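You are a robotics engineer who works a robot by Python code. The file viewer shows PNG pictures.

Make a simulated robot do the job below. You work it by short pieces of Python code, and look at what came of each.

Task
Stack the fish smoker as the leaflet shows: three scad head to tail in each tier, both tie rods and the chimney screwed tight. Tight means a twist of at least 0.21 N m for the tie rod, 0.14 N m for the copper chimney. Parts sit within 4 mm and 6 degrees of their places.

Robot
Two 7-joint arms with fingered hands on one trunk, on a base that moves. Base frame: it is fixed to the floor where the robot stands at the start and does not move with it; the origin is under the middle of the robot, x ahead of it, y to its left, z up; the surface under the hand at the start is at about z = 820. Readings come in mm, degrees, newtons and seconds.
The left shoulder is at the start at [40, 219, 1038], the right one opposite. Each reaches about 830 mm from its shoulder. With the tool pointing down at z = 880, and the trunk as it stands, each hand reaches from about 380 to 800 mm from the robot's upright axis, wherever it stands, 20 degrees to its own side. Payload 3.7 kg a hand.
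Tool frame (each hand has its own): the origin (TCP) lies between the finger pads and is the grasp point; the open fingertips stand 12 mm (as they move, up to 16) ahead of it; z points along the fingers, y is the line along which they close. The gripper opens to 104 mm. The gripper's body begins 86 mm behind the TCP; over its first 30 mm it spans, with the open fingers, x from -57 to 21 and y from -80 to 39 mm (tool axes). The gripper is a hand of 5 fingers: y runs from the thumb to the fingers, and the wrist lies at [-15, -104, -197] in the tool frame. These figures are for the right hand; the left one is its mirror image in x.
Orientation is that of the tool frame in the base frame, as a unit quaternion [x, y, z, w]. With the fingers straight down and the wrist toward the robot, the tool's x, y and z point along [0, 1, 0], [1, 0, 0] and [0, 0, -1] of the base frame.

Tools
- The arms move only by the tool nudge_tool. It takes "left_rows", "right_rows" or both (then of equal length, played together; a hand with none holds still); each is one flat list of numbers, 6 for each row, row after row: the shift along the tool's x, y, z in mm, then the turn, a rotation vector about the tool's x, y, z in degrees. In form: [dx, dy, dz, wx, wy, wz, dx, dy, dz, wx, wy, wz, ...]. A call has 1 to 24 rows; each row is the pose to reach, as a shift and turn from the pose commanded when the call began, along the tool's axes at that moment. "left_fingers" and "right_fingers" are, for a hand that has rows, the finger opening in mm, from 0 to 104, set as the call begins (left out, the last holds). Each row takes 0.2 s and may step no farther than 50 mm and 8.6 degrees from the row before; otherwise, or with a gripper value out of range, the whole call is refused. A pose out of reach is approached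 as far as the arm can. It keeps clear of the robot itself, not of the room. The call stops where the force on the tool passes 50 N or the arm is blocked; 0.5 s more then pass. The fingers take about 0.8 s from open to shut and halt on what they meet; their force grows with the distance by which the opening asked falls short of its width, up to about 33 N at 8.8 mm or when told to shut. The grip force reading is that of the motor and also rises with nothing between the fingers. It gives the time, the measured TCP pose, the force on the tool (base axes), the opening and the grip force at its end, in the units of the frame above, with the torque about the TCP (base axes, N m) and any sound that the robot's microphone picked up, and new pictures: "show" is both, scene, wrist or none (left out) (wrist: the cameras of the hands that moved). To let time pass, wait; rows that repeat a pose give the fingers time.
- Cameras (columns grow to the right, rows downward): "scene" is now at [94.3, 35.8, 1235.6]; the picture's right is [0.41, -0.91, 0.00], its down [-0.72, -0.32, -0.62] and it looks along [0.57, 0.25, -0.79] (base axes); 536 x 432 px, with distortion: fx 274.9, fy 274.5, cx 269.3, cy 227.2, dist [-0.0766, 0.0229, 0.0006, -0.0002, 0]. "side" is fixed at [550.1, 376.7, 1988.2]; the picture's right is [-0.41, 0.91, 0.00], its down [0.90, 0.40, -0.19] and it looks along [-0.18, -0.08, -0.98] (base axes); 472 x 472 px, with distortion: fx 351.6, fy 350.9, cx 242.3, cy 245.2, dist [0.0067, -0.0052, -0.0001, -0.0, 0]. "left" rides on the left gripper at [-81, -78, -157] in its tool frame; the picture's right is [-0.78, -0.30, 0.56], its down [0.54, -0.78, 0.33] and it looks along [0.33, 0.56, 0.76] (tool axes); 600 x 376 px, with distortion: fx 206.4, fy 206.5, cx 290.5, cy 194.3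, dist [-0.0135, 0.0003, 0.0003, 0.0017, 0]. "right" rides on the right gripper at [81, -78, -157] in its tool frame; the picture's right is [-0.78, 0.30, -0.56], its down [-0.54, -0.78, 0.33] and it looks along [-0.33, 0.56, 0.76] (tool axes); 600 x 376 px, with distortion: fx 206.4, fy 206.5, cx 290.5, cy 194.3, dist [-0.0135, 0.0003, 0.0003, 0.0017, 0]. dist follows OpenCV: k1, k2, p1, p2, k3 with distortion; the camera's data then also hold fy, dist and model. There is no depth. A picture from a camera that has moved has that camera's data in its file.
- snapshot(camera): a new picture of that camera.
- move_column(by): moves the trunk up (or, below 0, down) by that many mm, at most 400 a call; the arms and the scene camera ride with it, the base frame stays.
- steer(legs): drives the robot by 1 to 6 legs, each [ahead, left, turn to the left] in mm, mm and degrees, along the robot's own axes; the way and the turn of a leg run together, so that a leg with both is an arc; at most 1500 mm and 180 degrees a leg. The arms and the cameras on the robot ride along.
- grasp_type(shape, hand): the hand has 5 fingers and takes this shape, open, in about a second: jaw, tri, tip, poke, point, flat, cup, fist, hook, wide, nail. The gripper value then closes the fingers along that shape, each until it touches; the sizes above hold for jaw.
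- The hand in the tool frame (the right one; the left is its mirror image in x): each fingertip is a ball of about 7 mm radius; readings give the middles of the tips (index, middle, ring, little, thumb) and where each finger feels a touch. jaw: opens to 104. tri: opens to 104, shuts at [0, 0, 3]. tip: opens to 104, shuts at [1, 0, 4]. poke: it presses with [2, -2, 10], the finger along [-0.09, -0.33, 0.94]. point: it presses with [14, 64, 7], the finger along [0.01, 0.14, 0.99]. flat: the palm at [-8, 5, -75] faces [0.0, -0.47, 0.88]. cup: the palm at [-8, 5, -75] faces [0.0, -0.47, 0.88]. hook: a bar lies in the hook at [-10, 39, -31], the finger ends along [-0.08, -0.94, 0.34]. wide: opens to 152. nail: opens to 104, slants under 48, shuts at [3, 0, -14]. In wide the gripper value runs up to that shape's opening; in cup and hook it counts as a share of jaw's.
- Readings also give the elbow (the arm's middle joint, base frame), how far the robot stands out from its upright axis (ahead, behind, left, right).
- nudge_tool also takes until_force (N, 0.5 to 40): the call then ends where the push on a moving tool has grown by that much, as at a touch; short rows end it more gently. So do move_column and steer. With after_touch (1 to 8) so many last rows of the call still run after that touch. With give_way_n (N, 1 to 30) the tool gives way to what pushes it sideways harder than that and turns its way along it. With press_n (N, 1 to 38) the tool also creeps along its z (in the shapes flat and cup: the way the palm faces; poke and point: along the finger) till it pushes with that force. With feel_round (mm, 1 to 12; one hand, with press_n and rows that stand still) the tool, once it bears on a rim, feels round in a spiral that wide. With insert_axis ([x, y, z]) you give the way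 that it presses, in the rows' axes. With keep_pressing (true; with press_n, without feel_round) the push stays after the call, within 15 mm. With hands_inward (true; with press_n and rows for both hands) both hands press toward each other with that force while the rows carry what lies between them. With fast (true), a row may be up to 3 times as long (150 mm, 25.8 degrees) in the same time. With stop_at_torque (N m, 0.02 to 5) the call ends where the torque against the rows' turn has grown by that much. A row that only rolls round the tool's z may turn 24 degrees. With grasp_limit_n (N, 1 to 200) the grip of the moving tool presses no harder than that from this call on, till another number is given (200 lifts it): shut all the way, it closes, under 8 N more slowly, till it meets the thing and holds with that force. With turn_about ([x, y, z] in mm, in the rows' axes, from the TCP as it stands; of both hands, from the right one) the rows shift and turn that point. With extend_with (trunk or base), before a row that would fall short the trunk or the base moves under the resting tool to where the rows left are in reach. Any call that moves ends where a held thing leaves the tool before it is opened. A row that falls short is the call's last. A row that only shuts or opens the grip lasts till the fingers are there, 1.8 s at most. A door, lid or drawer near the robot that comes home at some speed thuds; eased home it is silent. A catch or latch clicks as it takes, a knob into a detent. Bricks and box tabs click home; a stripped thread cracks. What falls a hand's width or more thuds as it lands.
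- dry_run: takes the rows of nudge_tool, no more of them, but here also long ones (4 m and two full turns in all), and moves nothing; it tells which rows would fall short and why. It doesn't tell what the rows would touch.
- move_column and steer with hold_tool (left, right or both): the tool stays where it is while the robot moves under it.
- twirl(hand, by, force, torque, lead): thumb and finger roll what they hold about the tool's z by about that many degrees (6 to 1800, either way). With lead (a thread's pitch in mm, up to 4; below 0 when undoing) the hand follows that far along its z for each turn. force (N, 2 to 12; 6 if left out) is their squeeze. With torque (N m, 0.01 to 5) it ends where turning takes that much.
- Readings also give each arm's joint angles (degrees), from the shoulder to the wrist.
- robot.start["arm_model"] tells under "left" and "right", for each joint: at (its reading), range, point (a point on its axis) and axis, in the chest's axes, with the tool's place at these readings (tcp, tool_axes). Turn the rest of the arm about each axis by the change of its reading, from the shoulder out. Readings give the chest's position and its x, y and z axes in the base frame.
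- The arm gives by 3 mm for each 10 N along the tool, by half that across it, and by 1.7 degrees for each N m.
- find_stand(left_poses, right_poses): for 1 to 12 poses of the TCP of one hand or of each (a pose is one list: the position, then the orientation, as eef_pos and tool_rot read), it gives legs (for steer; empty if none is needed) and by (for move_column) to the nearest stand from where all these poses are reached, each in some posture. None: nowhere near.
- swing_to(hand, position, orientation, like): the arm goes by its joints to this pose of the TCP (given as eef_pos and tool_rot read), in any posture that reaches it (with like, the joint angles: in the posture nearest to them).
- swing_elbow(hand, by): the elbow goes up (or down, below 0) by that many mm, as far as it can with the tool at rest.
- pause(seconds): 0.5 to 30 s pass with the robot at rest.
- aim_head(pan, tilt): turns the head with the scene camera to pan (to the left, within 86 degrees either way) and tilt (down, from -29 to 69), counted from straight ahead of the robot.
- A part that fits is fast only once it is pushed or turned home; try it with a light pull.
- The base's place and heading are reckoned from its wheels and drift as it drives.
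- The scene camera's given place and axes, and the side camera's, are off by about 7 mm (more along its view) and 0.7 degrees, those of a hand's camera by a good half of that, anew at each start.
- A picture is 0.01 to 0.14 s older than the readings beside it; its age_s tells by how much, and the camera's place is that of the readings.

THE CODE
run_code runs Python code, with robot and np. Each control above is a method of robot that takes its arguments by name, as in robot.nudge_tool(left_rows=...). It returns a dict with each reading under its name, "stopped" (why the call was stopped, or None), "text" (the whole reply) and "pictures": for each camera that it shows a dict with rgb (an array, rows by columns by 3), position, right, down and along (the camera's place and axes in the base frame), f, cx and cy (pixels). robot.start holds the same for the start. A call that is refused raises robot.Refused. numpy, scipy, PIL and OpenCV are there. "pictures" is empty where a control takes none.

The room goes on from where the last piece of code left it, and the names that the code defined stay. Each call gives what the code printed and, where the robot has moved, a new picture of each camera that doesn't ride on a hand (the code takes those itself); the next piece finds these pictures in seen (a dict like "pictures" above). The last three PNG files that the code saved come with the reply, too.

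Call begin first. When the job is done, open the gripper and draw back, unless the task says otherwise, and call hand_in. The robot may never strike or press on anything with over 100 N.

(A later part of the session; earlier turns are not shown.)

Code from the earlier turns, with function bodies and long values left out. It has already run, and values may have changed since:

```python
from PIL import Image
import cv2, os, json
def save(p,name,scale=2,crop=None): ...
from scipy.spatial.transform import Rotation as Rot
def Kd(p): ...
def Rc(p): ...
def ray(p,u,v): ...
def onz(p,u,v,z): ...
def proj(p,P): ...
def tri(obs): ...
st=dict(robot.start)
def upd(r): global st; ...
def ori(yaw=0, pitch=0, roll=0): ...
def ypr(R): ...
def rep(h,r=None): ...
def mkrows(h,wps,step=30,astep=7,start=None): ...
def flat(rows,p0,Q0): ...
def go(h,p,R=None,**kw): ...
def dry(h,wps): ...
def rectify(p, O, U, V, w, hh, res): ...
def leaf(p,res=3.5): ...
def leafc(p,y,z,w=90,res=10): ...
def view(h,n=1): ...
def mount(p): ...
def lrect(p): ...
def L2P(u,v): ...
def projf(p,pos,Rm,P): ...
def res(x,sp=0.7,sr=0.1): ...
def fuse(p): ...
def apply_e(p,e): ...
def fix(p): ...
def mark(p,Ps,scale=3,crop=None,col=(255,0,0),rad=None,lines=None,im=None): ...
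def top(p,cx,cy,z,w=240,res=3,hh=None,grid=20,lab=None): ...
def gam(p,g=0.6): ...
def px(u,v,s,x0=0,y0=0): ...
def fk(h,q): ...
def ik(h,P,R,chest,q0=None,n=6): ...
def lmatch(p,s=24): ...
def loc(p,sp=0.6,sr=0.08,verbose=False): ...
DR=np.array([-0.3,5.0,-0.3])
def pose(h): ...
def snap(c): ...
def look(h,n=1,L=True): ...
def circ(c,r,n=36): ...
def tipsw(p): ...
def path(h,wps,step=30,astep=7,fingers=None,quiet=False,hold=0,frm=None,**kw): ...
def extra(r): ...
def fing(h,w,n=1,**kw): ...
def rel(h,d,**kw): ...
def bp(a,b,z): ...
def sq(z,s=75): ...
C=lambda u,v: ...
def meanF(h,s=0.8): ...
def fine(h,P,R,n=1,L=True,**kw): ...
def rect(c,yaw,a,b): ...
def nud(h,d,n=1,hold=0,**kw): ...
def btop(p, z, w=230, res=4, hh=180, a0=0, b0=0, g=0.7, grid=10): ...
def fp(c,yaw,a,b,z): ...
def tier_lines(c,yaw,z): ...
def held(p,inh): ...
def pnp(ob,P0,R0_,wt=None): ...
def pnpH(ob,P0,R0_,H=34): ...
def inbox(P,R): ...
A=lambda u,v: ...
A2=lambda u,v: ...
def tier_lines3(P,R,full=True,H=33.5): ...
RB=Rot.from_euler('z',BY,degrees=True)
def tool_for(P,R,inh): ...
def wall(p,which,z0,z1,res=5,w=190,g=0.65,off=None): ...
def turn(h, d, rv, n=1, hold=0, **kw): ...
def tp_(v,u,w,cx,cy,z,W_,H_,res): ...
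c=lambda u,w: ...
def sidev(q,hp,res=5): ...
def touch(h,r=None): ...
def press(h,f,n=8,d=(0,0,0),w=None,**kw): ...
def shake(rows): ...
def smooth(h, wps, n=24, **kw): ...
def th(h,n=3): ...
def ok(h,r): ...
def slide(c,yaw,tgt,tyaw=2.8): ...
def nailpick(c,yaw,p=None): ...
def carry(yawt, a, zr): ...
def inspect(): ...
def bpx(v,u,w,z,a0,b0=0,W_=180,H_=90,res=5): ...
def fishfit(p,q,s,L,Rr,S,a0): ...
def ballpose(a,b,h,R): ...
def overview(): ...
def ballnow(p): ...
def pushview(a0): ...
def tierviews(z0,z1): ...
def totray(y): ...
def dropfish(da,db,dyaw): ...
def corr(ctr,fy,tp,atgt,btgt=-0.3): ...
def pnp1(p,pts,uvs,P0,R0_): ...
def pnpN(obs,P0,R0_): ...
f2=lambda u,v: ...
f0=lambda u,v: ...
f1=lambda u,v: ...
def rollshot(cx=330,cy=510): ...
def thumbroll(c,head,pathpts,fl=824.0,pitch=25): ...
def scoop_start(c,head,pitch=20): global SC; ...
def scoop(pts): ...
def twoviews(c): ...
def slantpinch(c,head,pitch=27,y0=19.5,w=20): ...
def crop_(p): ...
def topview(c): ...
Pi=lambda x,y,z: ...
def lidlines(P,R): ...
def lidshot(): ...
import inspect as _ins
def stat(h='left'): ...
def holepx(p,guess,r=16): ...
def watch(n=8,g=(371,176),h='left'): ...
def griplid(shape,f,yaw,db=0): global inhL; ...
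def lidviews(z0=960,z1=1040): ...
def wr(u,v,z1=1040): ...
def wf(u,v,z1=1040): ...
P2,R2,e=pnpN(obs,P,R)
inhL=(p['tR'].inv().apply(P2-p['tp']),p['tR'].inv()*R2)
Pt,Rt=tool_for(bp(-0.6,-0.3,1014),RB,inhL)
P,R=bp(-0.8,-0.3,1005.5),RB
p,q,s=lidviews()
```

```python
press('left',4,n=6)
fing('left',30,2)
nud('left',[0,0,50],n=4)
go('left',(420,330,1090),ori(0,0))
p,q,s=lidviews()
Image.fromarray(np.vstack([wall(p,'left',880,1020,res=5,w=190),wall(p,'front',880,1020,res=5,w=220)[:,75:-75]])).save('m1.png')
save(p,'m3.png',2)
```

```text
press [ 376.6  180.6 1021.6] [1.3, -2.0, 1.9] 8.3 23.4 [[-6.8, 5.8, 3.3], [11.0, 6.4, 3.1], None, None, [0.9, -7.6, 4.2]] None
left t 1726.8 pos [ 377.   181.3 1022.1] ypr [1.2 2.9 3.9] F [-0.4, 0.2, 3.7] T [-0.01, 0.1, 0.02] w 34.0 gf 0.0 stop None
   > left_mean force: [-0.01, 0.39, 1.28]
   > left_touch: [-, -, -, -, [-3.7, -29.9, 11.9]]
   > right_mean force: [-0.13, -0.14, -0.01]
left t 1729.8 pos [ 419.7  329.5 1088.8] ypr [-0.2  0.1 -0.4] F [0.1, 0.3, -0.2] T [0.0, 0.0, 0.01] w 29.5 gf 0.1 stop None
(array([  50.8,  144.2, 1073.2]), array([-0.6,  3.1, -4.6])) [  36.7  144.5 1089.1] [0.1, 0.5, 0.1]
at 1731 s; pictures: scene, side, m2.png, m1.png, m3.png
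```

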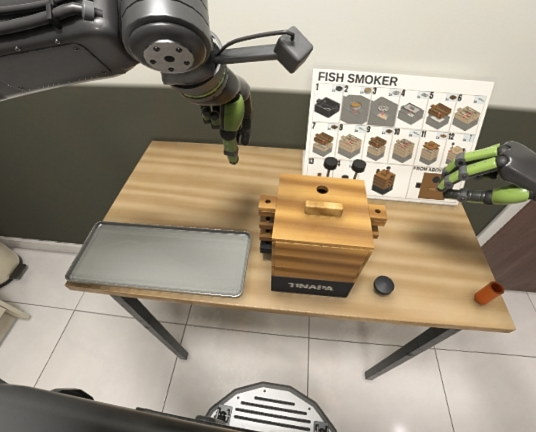

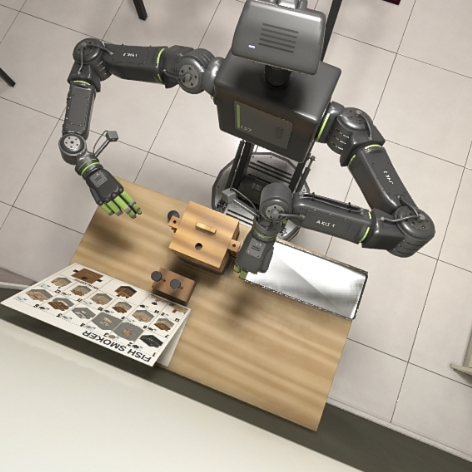

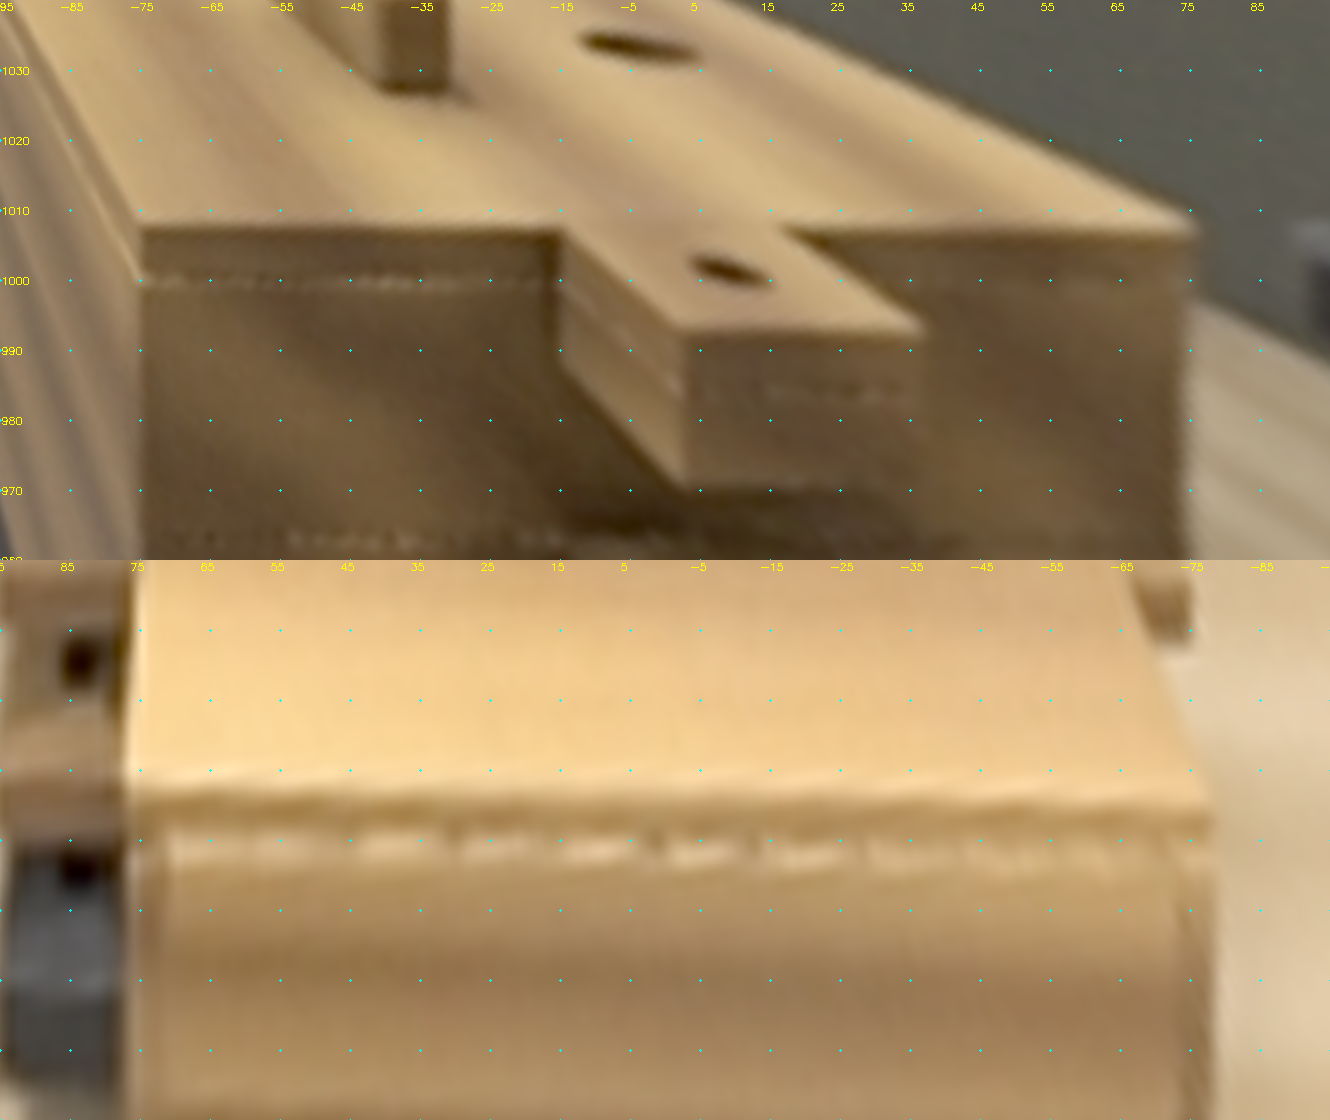

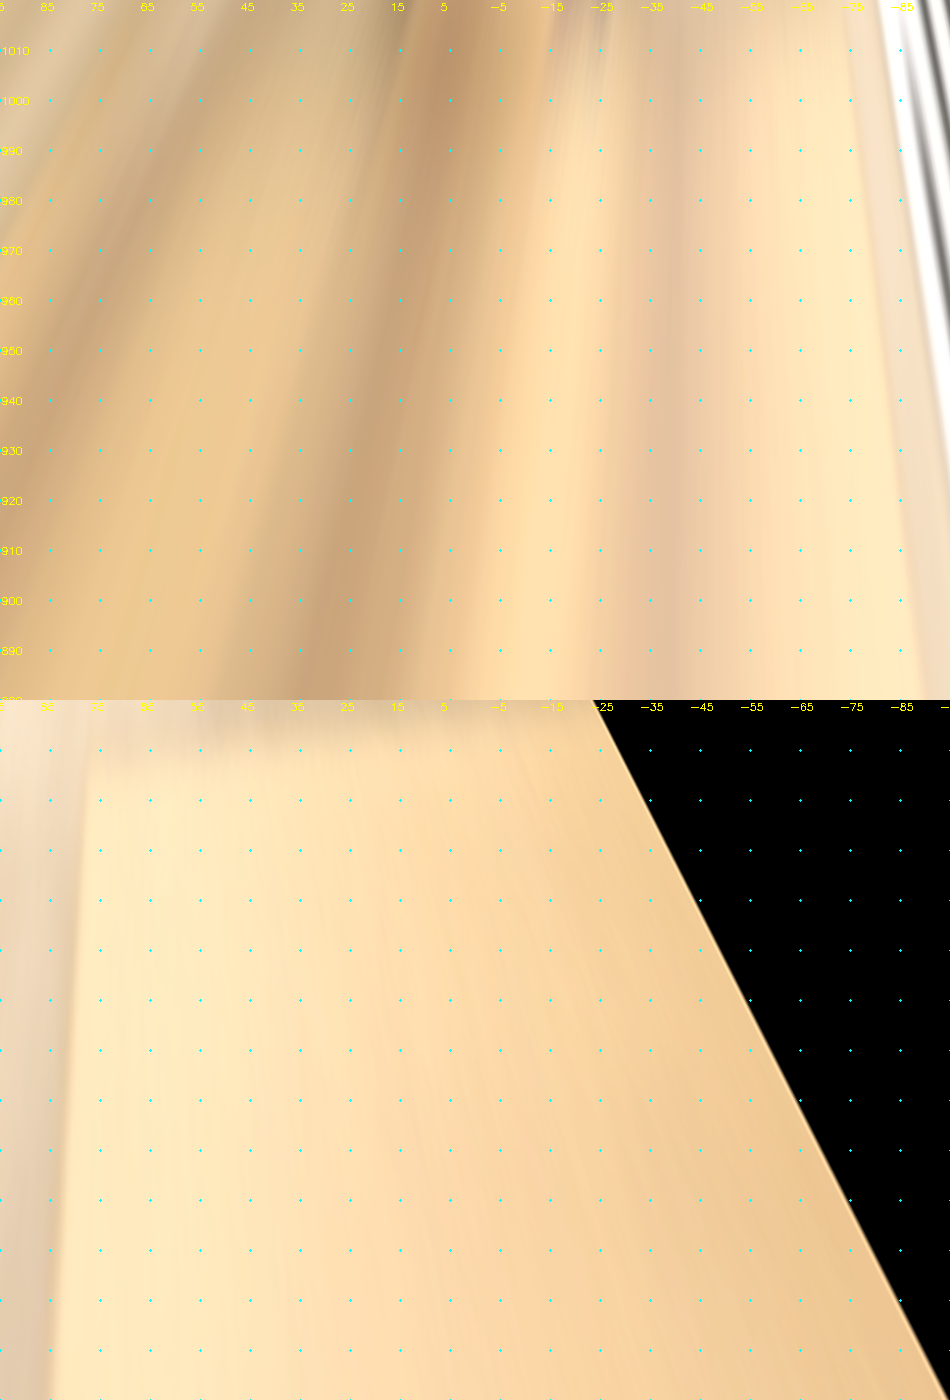

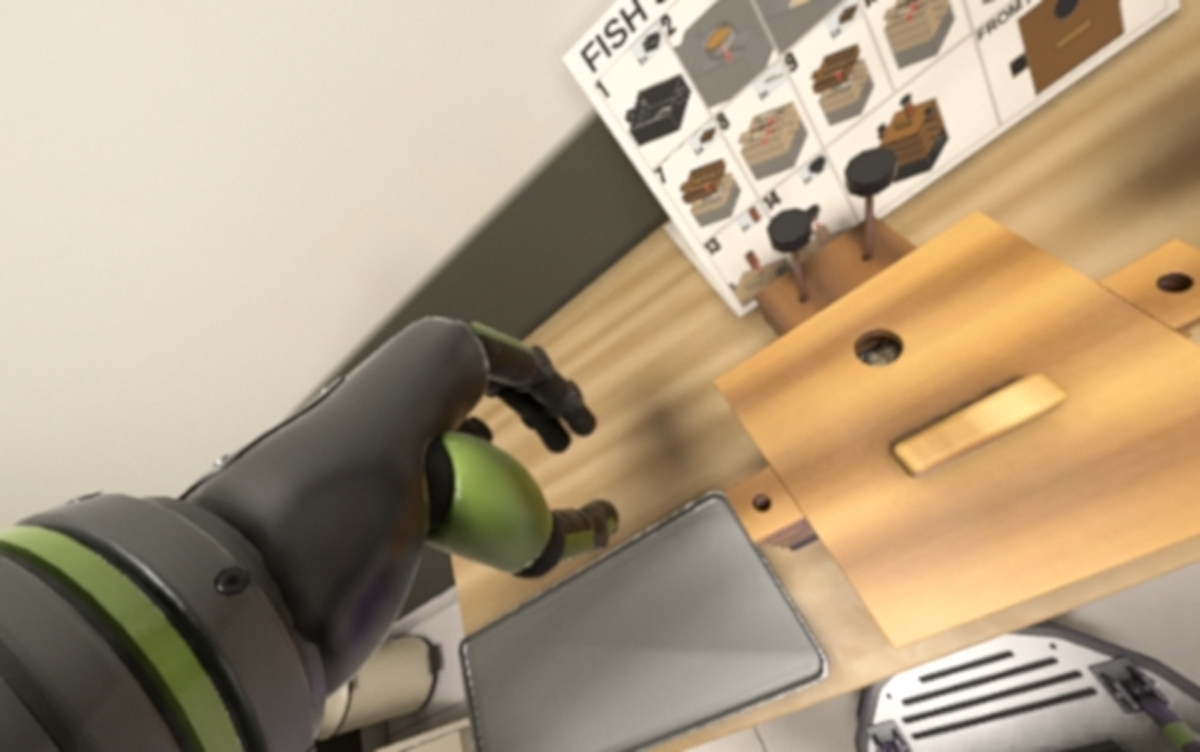

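```python
dry('left',[((405,385,1075),ori(-60,45)),((405,385,1045),ori(-60,45))])
path('left',[((405,385,1075),ori(-60,45)),((405,385,1045),ori(-60,45))],hold=1)
p=look('left')
Image.fromarray(wall(p,'left',850,1030,res=6,w=190)).save('m1.png')
save(p,'m3.png',2)
```

```text
every row is in reach
left fingertips at the last pose, as now bent (base frame): [[407.0, 361.0, 1058.0], [421.0, 369.0, 1058.0], [404.0, 432.0, 1080.0], [411.0, 441.0, 1084.0], [398.0, 392.0, 1027.0]]
left t 1733.7 pos [ 404.7  386.4 1044.9] ypr [-59.8  44.8  -0. ] F [-0.2, 0.7, -0.2] T [0.01, -0.01, -0.02] w 29.5 gf 0.0 stop None
at 1734 s; pictures: scene, side, m1.png, m3.png
```

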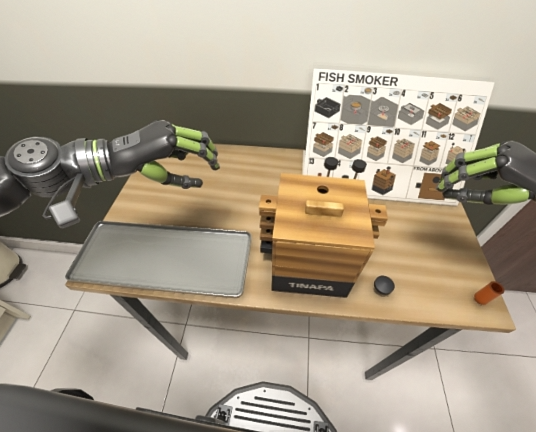

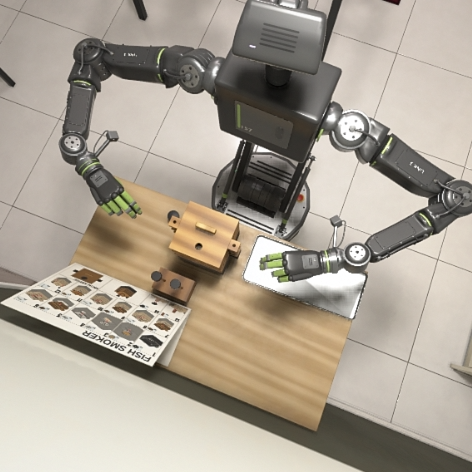

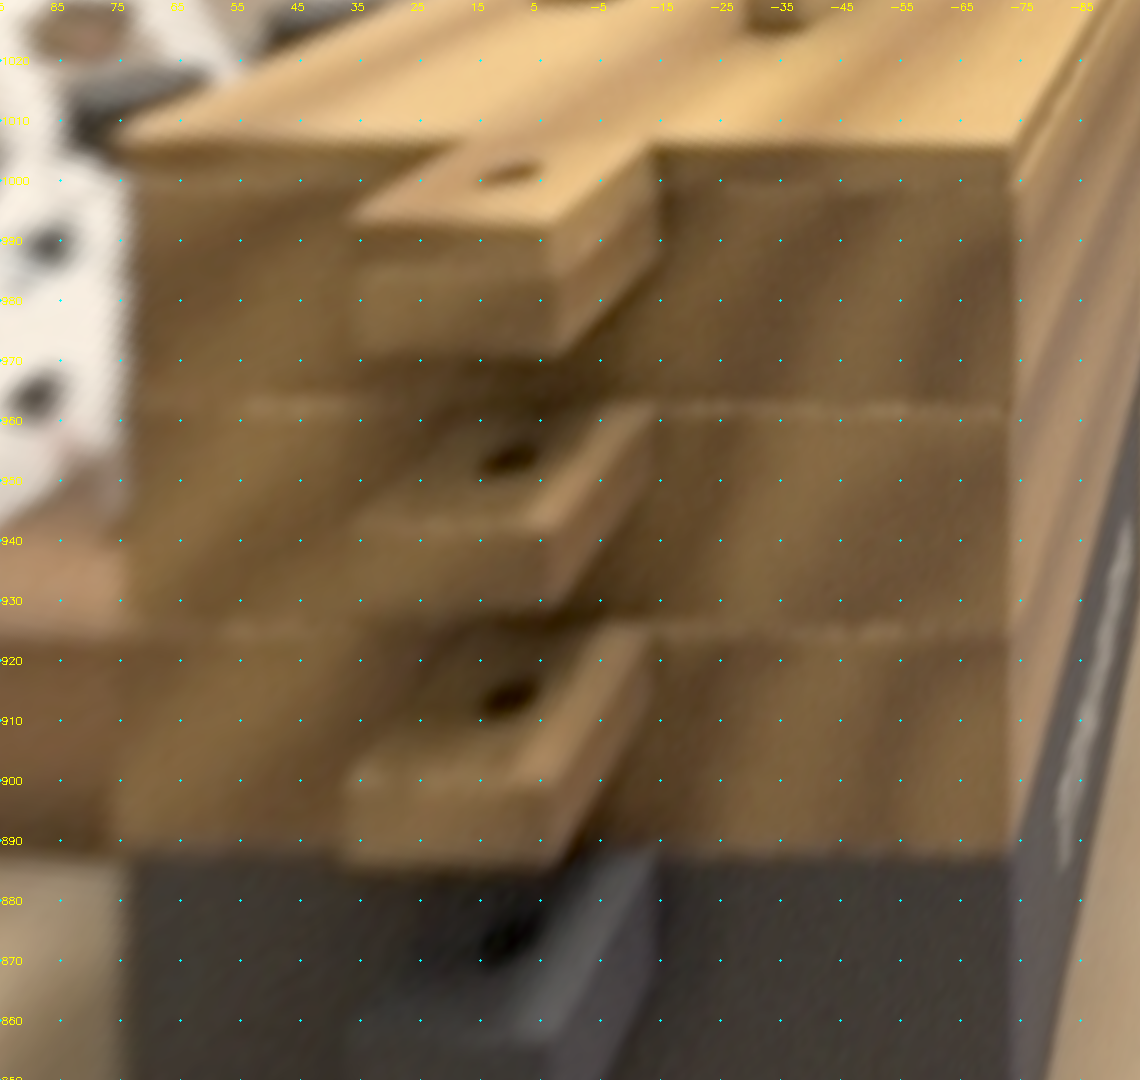

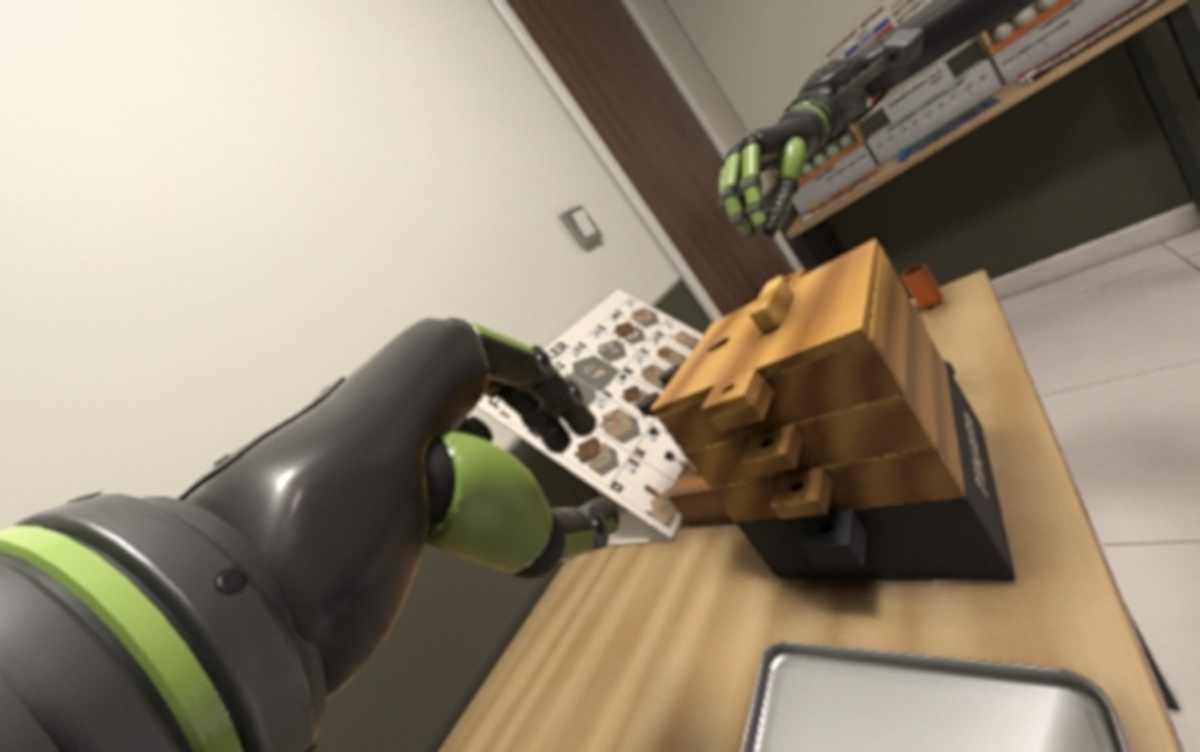

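```python
path('left',[((480,370,1045),ori(-60,45)),((590,330,1000),ori(-65,45))],hold=1)
p=look('left')
path('right',[((500,-30,1030),ori(60,45)),((580,-40,985),ori(65,45))],hold=1)
q=look('right')
save(p,'m1.png',3,crop=(250,80,600,376));save(q,'m2.png',3,crop=(0,80,350,376))
print(p['position'],q['position'])
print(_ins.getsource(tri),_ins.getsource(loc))
```

```text
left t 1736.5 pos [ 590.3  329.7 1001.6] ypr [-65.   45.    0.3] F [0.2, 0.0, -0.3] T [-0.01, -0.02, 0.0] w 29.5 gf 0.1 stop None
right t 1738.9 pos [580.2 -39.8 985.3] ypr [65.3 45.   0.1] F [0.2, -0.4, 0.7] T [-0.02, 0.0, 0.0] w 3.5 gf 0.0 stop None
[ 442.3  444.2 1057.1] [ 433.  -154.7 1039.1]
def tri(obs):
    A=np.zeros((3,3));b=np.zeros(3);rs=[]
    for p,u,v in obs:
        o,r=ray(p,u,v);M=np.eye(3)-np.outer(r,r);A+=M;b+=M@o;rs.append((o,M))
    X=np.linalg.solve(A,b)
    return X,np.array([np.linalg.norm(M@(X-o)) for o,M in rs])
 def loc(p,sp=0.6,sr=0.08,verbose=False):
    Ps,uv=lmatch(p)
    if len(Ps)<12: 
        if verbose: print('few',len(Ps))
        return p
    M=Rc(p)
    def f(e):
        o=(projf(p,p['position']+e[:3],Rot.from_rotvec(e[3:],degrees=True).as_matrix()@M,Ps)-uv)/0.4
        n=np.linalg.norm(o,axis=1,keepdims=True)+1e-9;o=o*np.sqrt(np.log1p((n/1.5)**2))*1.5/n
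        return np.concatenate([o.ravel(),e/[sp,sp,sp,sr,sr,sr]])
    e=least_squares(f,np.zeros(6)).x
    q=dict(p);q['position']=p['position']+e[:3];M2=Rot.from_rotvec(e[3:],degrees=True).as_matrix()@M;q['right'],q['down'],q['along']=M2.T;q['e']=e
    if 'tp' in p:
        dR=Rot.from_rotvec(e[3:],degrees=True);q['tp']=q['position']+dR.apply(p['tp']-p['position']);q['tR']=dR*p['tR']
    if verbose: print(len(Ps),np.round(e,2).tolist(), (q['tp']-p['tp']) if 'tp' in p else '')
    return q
at 1739 s; pictures: scene, side, m1.png, m2.png
```

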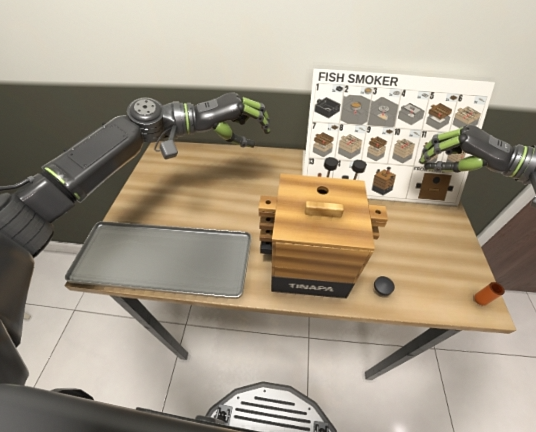

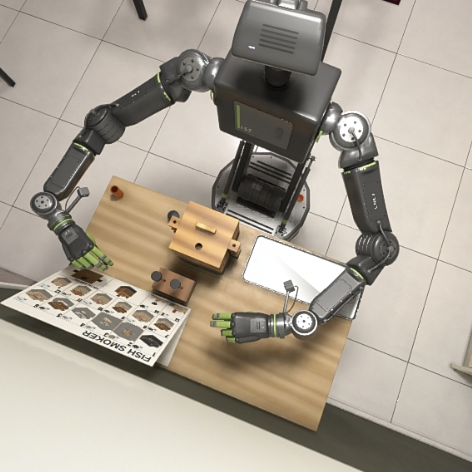

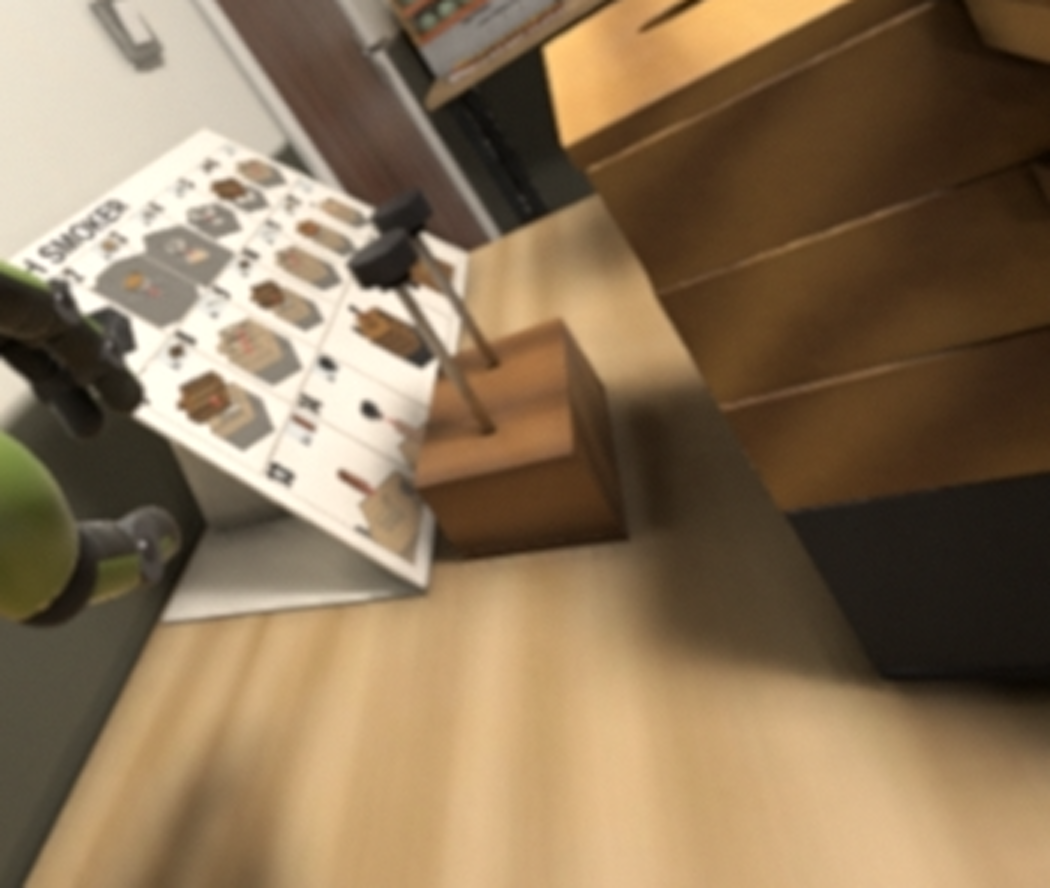

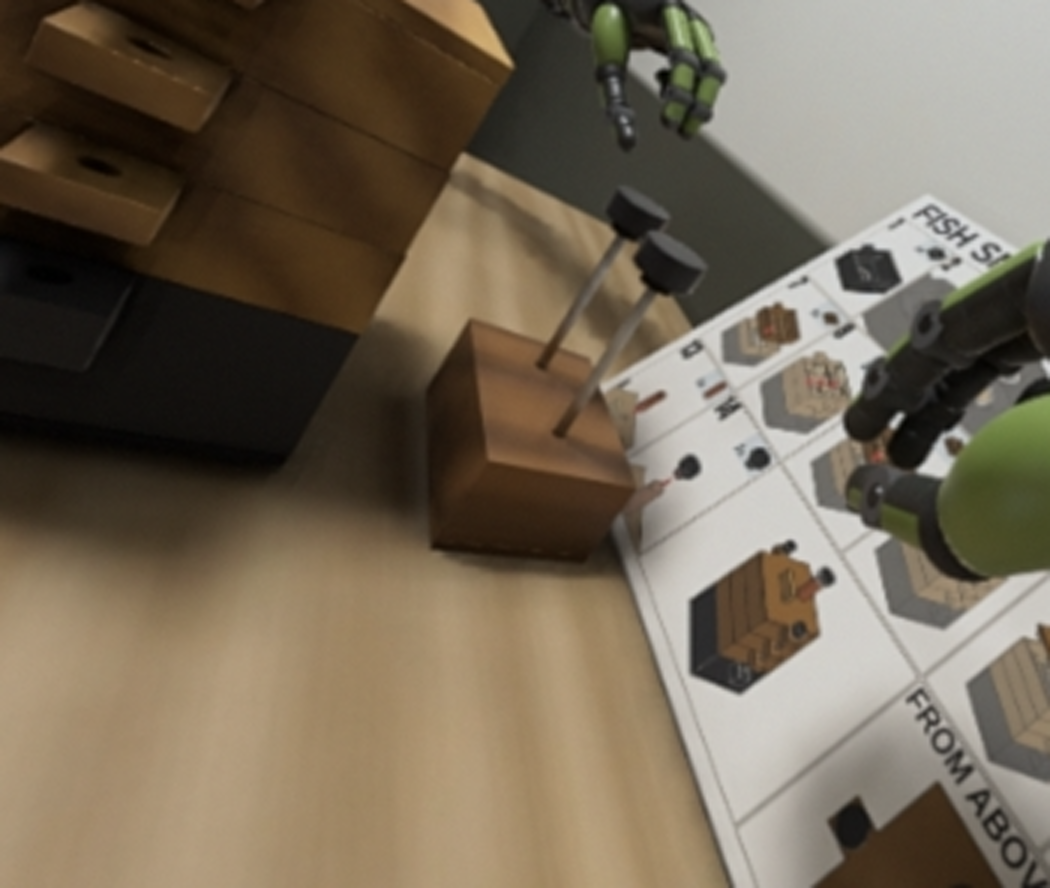

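```python
s=loc(fix(snap('scene')),3,0.3)
L=lambda u,v:(p,*px(u,v,3,250,80));Q=lambda u,v:(q,*px(u,v,3,0,80))
print('hole2',tri([L(488,431),Q(543,366)]));print('hole1',tri([L(494,364),Q(561,433)]))
print('knob2',tri([L(385,259),Q(638,213)]));print('knob1',tri([L(403,217),Q(670,264)]))
def vplane(c,P,w=60,z0=860,z1=980,res=7,g=0.7):
    d=np.array(P[:2])-c['position'][:2];d/=np.linalg.norm(d);U=np.array([d[1],-d[0],0])
    im=rectify(gam(c,g),np.array([P[0],P[1],z1])-U*w/2,U,[0,0,-1],w,z1-z0,res).copy()
    for z in range(int(np.ceil(z0/10))*10,int(z1),10):
        v=int((z1-z)*res);cv2.putText(im,str(z),(1,v+4),0,0.35,(255,255,0),1)
        for i in range(-int(w/20)*10,int(w/2)+1,10): cv2.drawMarker(im,(int((w/2+i)*res),v),(0,255,255) if i else (255,0,0),cv2.MARKER_CROSS,3,1)
    cv2.putText(im,'U %.2f %.2f'%tuple(U[:2]),(40,12),0,0.45,(255,0,255),1)
    return im
Image.fromarray(np.hstack([vplane(q,(557,107.5)),vplane(s,(557,107.5)),vplane(p,(555,170)),vplane(s,(555,170))])).save('m1.png')
def fs(h,poses):
    r=robot.find_stand(**{h+'_poses':[[float(x) for x in list(np.array(P)-DR)+list(R.as_quat())] for P,R in poses]});print(h,r['text'].replace('\n',' '))
for y in (0,30,60):
    fs('right',[((557,107,950),ori(y)),((557,107,1165),ori(y)),((394,91,1165),ori(y)),((394,91,1015),ori(y))])
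    fs('left',[((555,170,950),ori(-y)),((555,170,1165),ori(-y)),((385,275,1165),ori(-y)),((385,275,1015),ori(-y))])
```

```text
hole2 (array([556.1, 167.2, 870.9]), array([0.8, 0.8]))
hole1 (array([557.2, 106.6, 871.4]), array([0.9, 0.9]))
knob2 (array([552.5, 163.1, 972. ]), array([1.2, 1.2]))
knob1 (array([554.8, 104.8, 970.7]), array([1.2, 1.2]))
right legs: [] by: 0.0
left legs: [[75.0, 0.0, 0.0]] by: 0.0
right legs: [[75.0, 0.0, 0.0]] by: 0.0
left legs: [[75.0, 0.0, 0.0]] by: 0.0
right legs: [[75.0, 0.0, 0.0]] by: 0.0
left legs: [[75.0, -75.0, 0.0]] by: 0.0
at 1739 s; pictures: scene, side, m1.png
```

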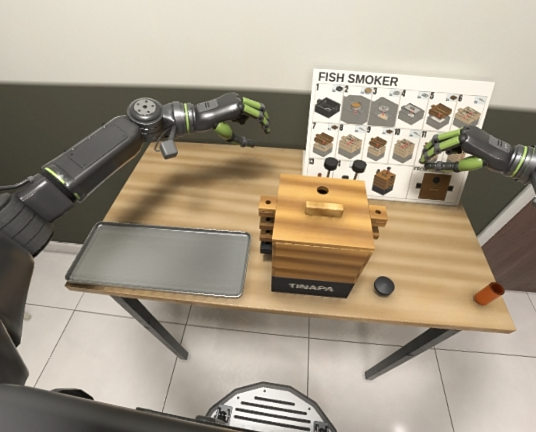

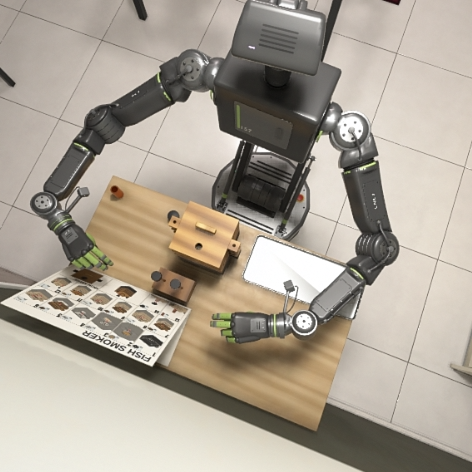

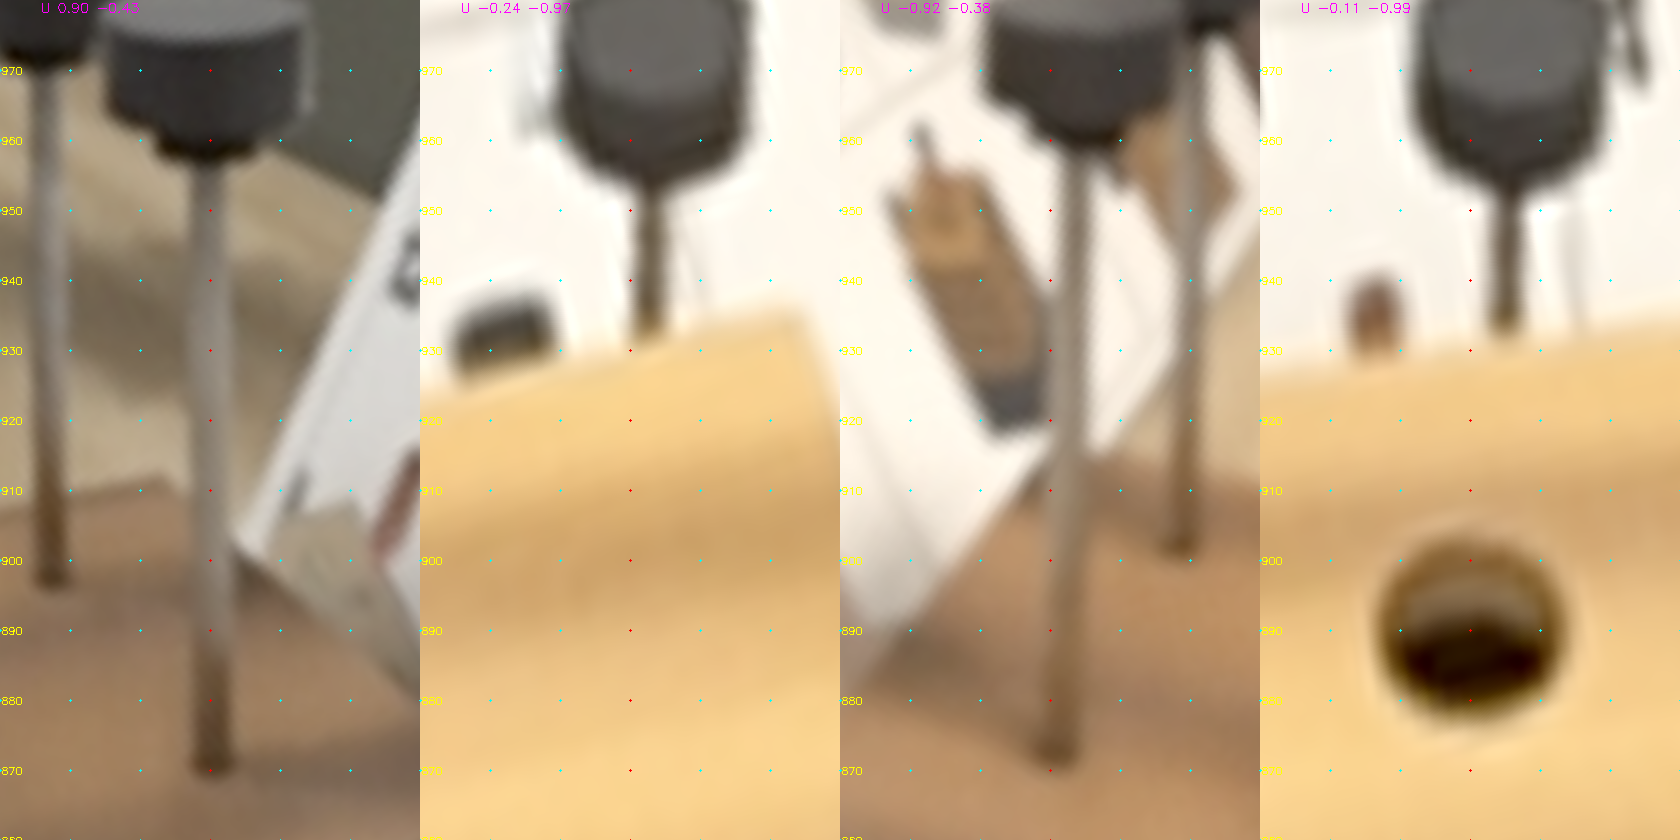

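```python
K1=np.array([555,104.6,971.5]);K2=np.array([552.5,164,971.5])
dry('right',[((540,0,1060),ori(30,20)),(K1+[0,0,60],ori(0)),(K1+[0,0,2],ori(0)),(K1+[0,0,70],ori(0)),((500,60,1160),ori(0)),(bp(-0.8,-92.5,1160),ori(0)),(bp(-0.8,-92.5,1020),ori(0))])
path('right',[((540,0,1060),ori(30,20)),(K1+[0,0,60],ori(0))],fingers=48)
q=fine('right',K1+[-1,0,30],ori(0))
def knoblines(K,R=Rot.identity(),Lr=140):
    return [K+R.apply(circ([0,0,6.5],14)),K+R.apply(circ([0,0,-6.5],14)),[K+R.apply([0,0,-6.5]),K+R.apply([0,0,-Lr])]]
p=look('left')
Image.fromarray(np.hstack([mark(q,tipsw(q)[[0,1,4]],scale=4,crop=(200,120,400,320),rad=7,lines=knoblines(K1)+knoblines(K2)),mark(p,tipsw(q)[[0,1,4]],scale=5,crop=(300,80,460,240),rad=7,lines=knoblines(K1)+knoblines(K2))])).save('m1.png')
print(st['right_joint angles'],q['tips'])
```

```text
every row is in reach
right fingertips at the last pose, as now bent (base frame): [[403.0, 95.0, 1015.0], [403.0, 77.0, 1016.0], [387.0, 61.0, 1076.0], [385.0, 50.0, 1082.0], [384.0, 86.0, 1016.0]]
right t 1743.2 pos [ 554.6  104.1 1031.8] ypr [-0.3  0.1 -0.2] F [0.0, -0.5, 0.5] T [0.0, -0.02, 0.03] w 46.7 gf 0.0 stop None
at [ 554.4  105.  1001.2] [ 0.2 -0.   0.2]
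[89.5, 32.3, -78.8, 93.1, 58.2, -81.8, 59.8] [[  9.1  31.4   3.6]
 [ -8.7  32.3   3.7]
 [-25.6  -6.1 -56.3]
 [-35.9  -7.1 -61.8]
 [  0.  -32.5   2.9]]
at 1746 s; pictures: scene, side, m1.png
```

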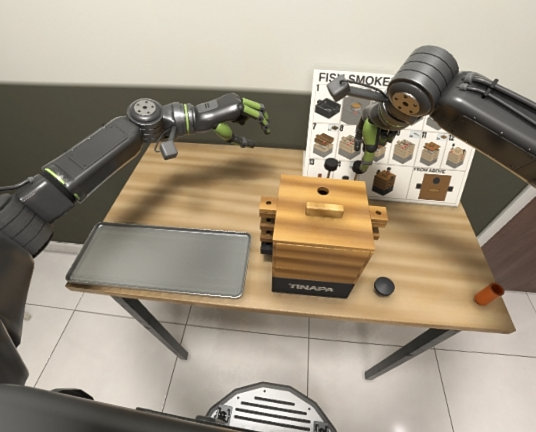

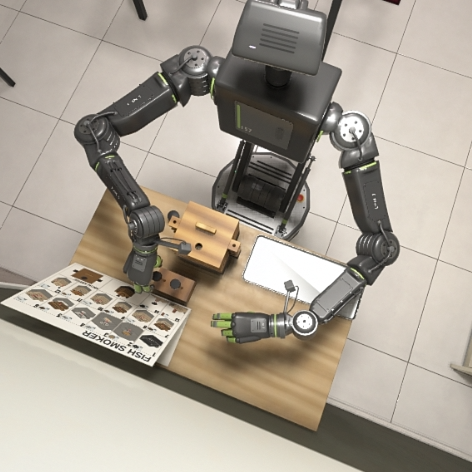

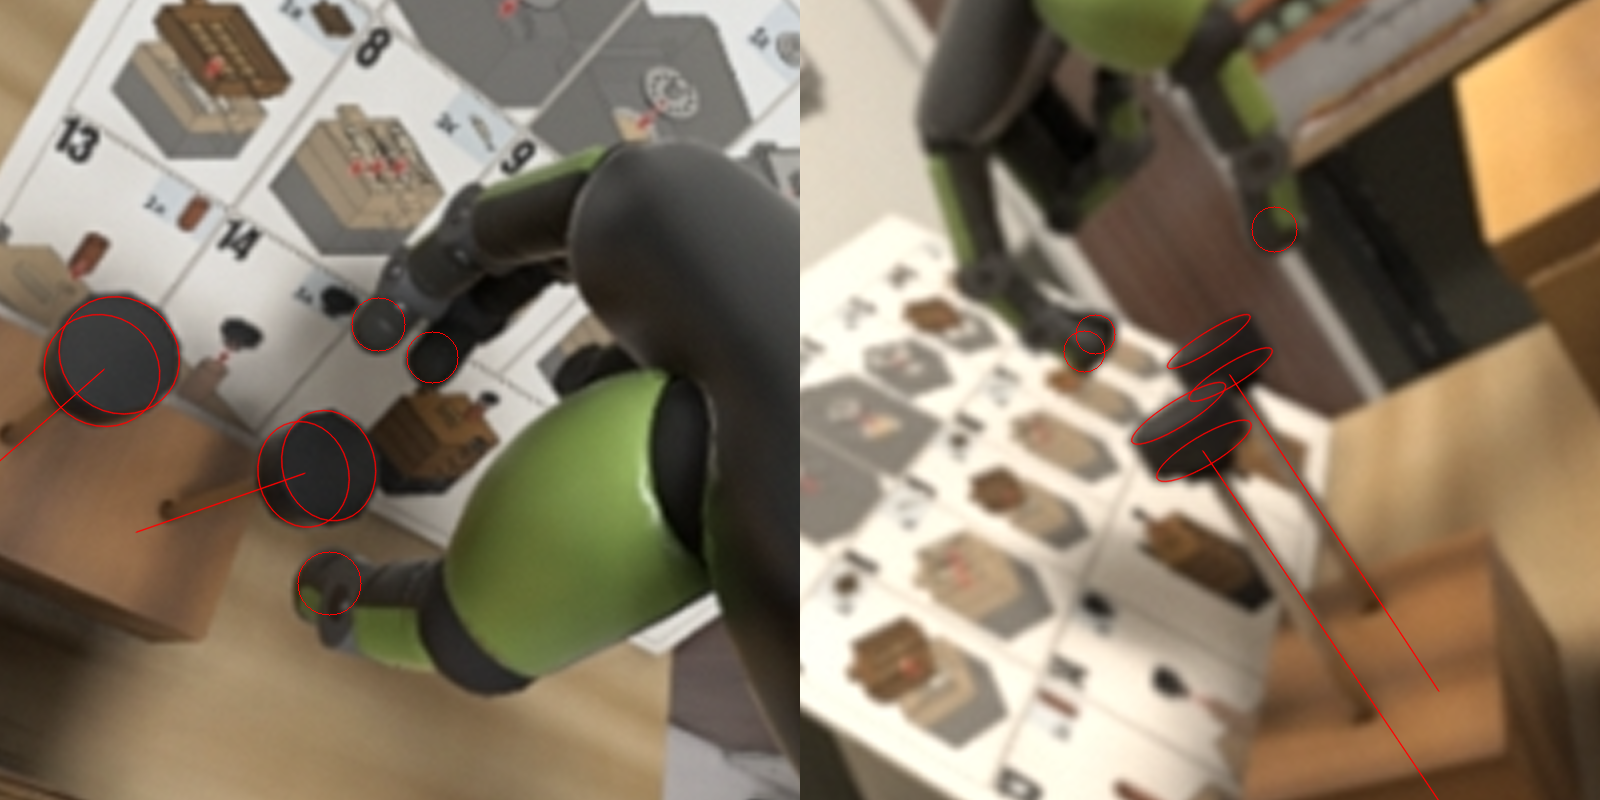

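```python
go('right',(555.7,106.2,973.5),ori(0),frm=q,step=8,hold=1)
fing('right',0,3,grasp_limit_n=14);stat('right')
def rodshots(h,K,R,o,cr=None):
    a=look(h);b=look(o)
    return a,b
q0=look('right');inhR=(q0['tR'].inv().apply(np.array([556.7,106.2,971.5])-q0['tp']),q0['tR'].inv())
def cropat(c,P,w,hh):
    u,v=proj(c,P)[0];H_,W_=c['rgb'].shape[:2];u0=int(np.clip(u-w/2,0,W_-w));v0=int(np.clip(v-hh/2,0,H_-hh));return (u0,v0,u0+w,v0+hh)
def rodview(h,o,name='m1.png',Lr=140):
    a=look(h);b=look(o);K,R=held(a,inhR);ln=knoblines(K,R,Lr);M=K+R.apply([0,0,-60])
    ca,cb=cropat(a,M,180,180),cropat(b,M,180,180);print(ca,cb)
    Image.fromarray(np.hstack([mark(a,[],scale=5,crop=ca,lines=ln),mark(b,[],scale=5,crop=cb,lines=ln)])).save(name);return a,b
rodview('right','left','m1.png')
nud('right',[0,0,22],n=6,hold=1);stat('right');print(st['right_wrist_force'])
upd(robot.pause(seconds=3));stat('right')
q,p=rodview('right','left','m2.png')
```

```text
right t 1746.9 pos [556.2 105.4 974.5] ypr [-0.1  0.  -0.2] F [0.7, -0.2, 0.5] T [-0.03, 0.01, 0.03] w 46.7 gf 0.0 stop None
right t 1749.1 pos [556.2 105.4 974.4] ypr [-0.1  0.  -0.2] F [0.7, 0.2, -0.4] T [0.01, -0.04, 0.0] w 23.9 gf 9.6 stop None
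   > left_mean force: [-0.03, -0.1, -0.13]
   > right_mean force: [0.09, 0.1, 0.1]
   > right_touch: [[5.7, 13.1, 3.6], [-5.5, 13.8, 3.7], -, -, [-1.0, -14.3, 3.4]]
1749.1 [556.2 105.4 974.4] w 23.9 gf 9.6 
   tips [[8.7, 17.9, 4.1], [-8.6, 19.3, 4.9], [-25.5, -6.5, -64.0], [-35.6, -6.6, -69.9], [0.0, -19.3, 2.6]] 
   touch [[5.7, 13.1, 3.6], [-5.5, 13.8, 3.7], None, None, [-1.0, -14.3, 3.4]]
(174, 150, 354, 330) (311, 91, 491, 271)
1752.1 [555.7 106.9 996. ] w 23.5 gf 9.3 
   tips [[8.7, 17.9, 4.1], [-9.0, 19.9, 3.3], [-24.9, -4.6, -65.3], [-37.3, -4.4, -70.8], [0.0, -19.3, 2.6]] 
   touch [[5.6, 12.6, 4.0], [-7.0, 14.6, 2.8], None, None, [-1.4, -13.9, 3.2]]
[0.2, -0.4, -0.7]
1755.1 [555.8 107.3 995.8] w 23.3 gf 12.8 
   tips [[8.9, 16.9, 4.1], [-9.0, 19.9, 3.3], [-24.9, -4.6, -65.3], [-37.3, -4.4, -70.8], [-0.9, -19.0, 3.0]] 
   touch [[5.2, 12.4, 3.4], [-6.5, 15.2, 3.5], None, None, [-2.4, -13.8, 2.9]]
(174, 150, 354, 330) (304, 81, 484, 261)
at 1756 s; pictures: scene, side, m1.png, m2.png
```

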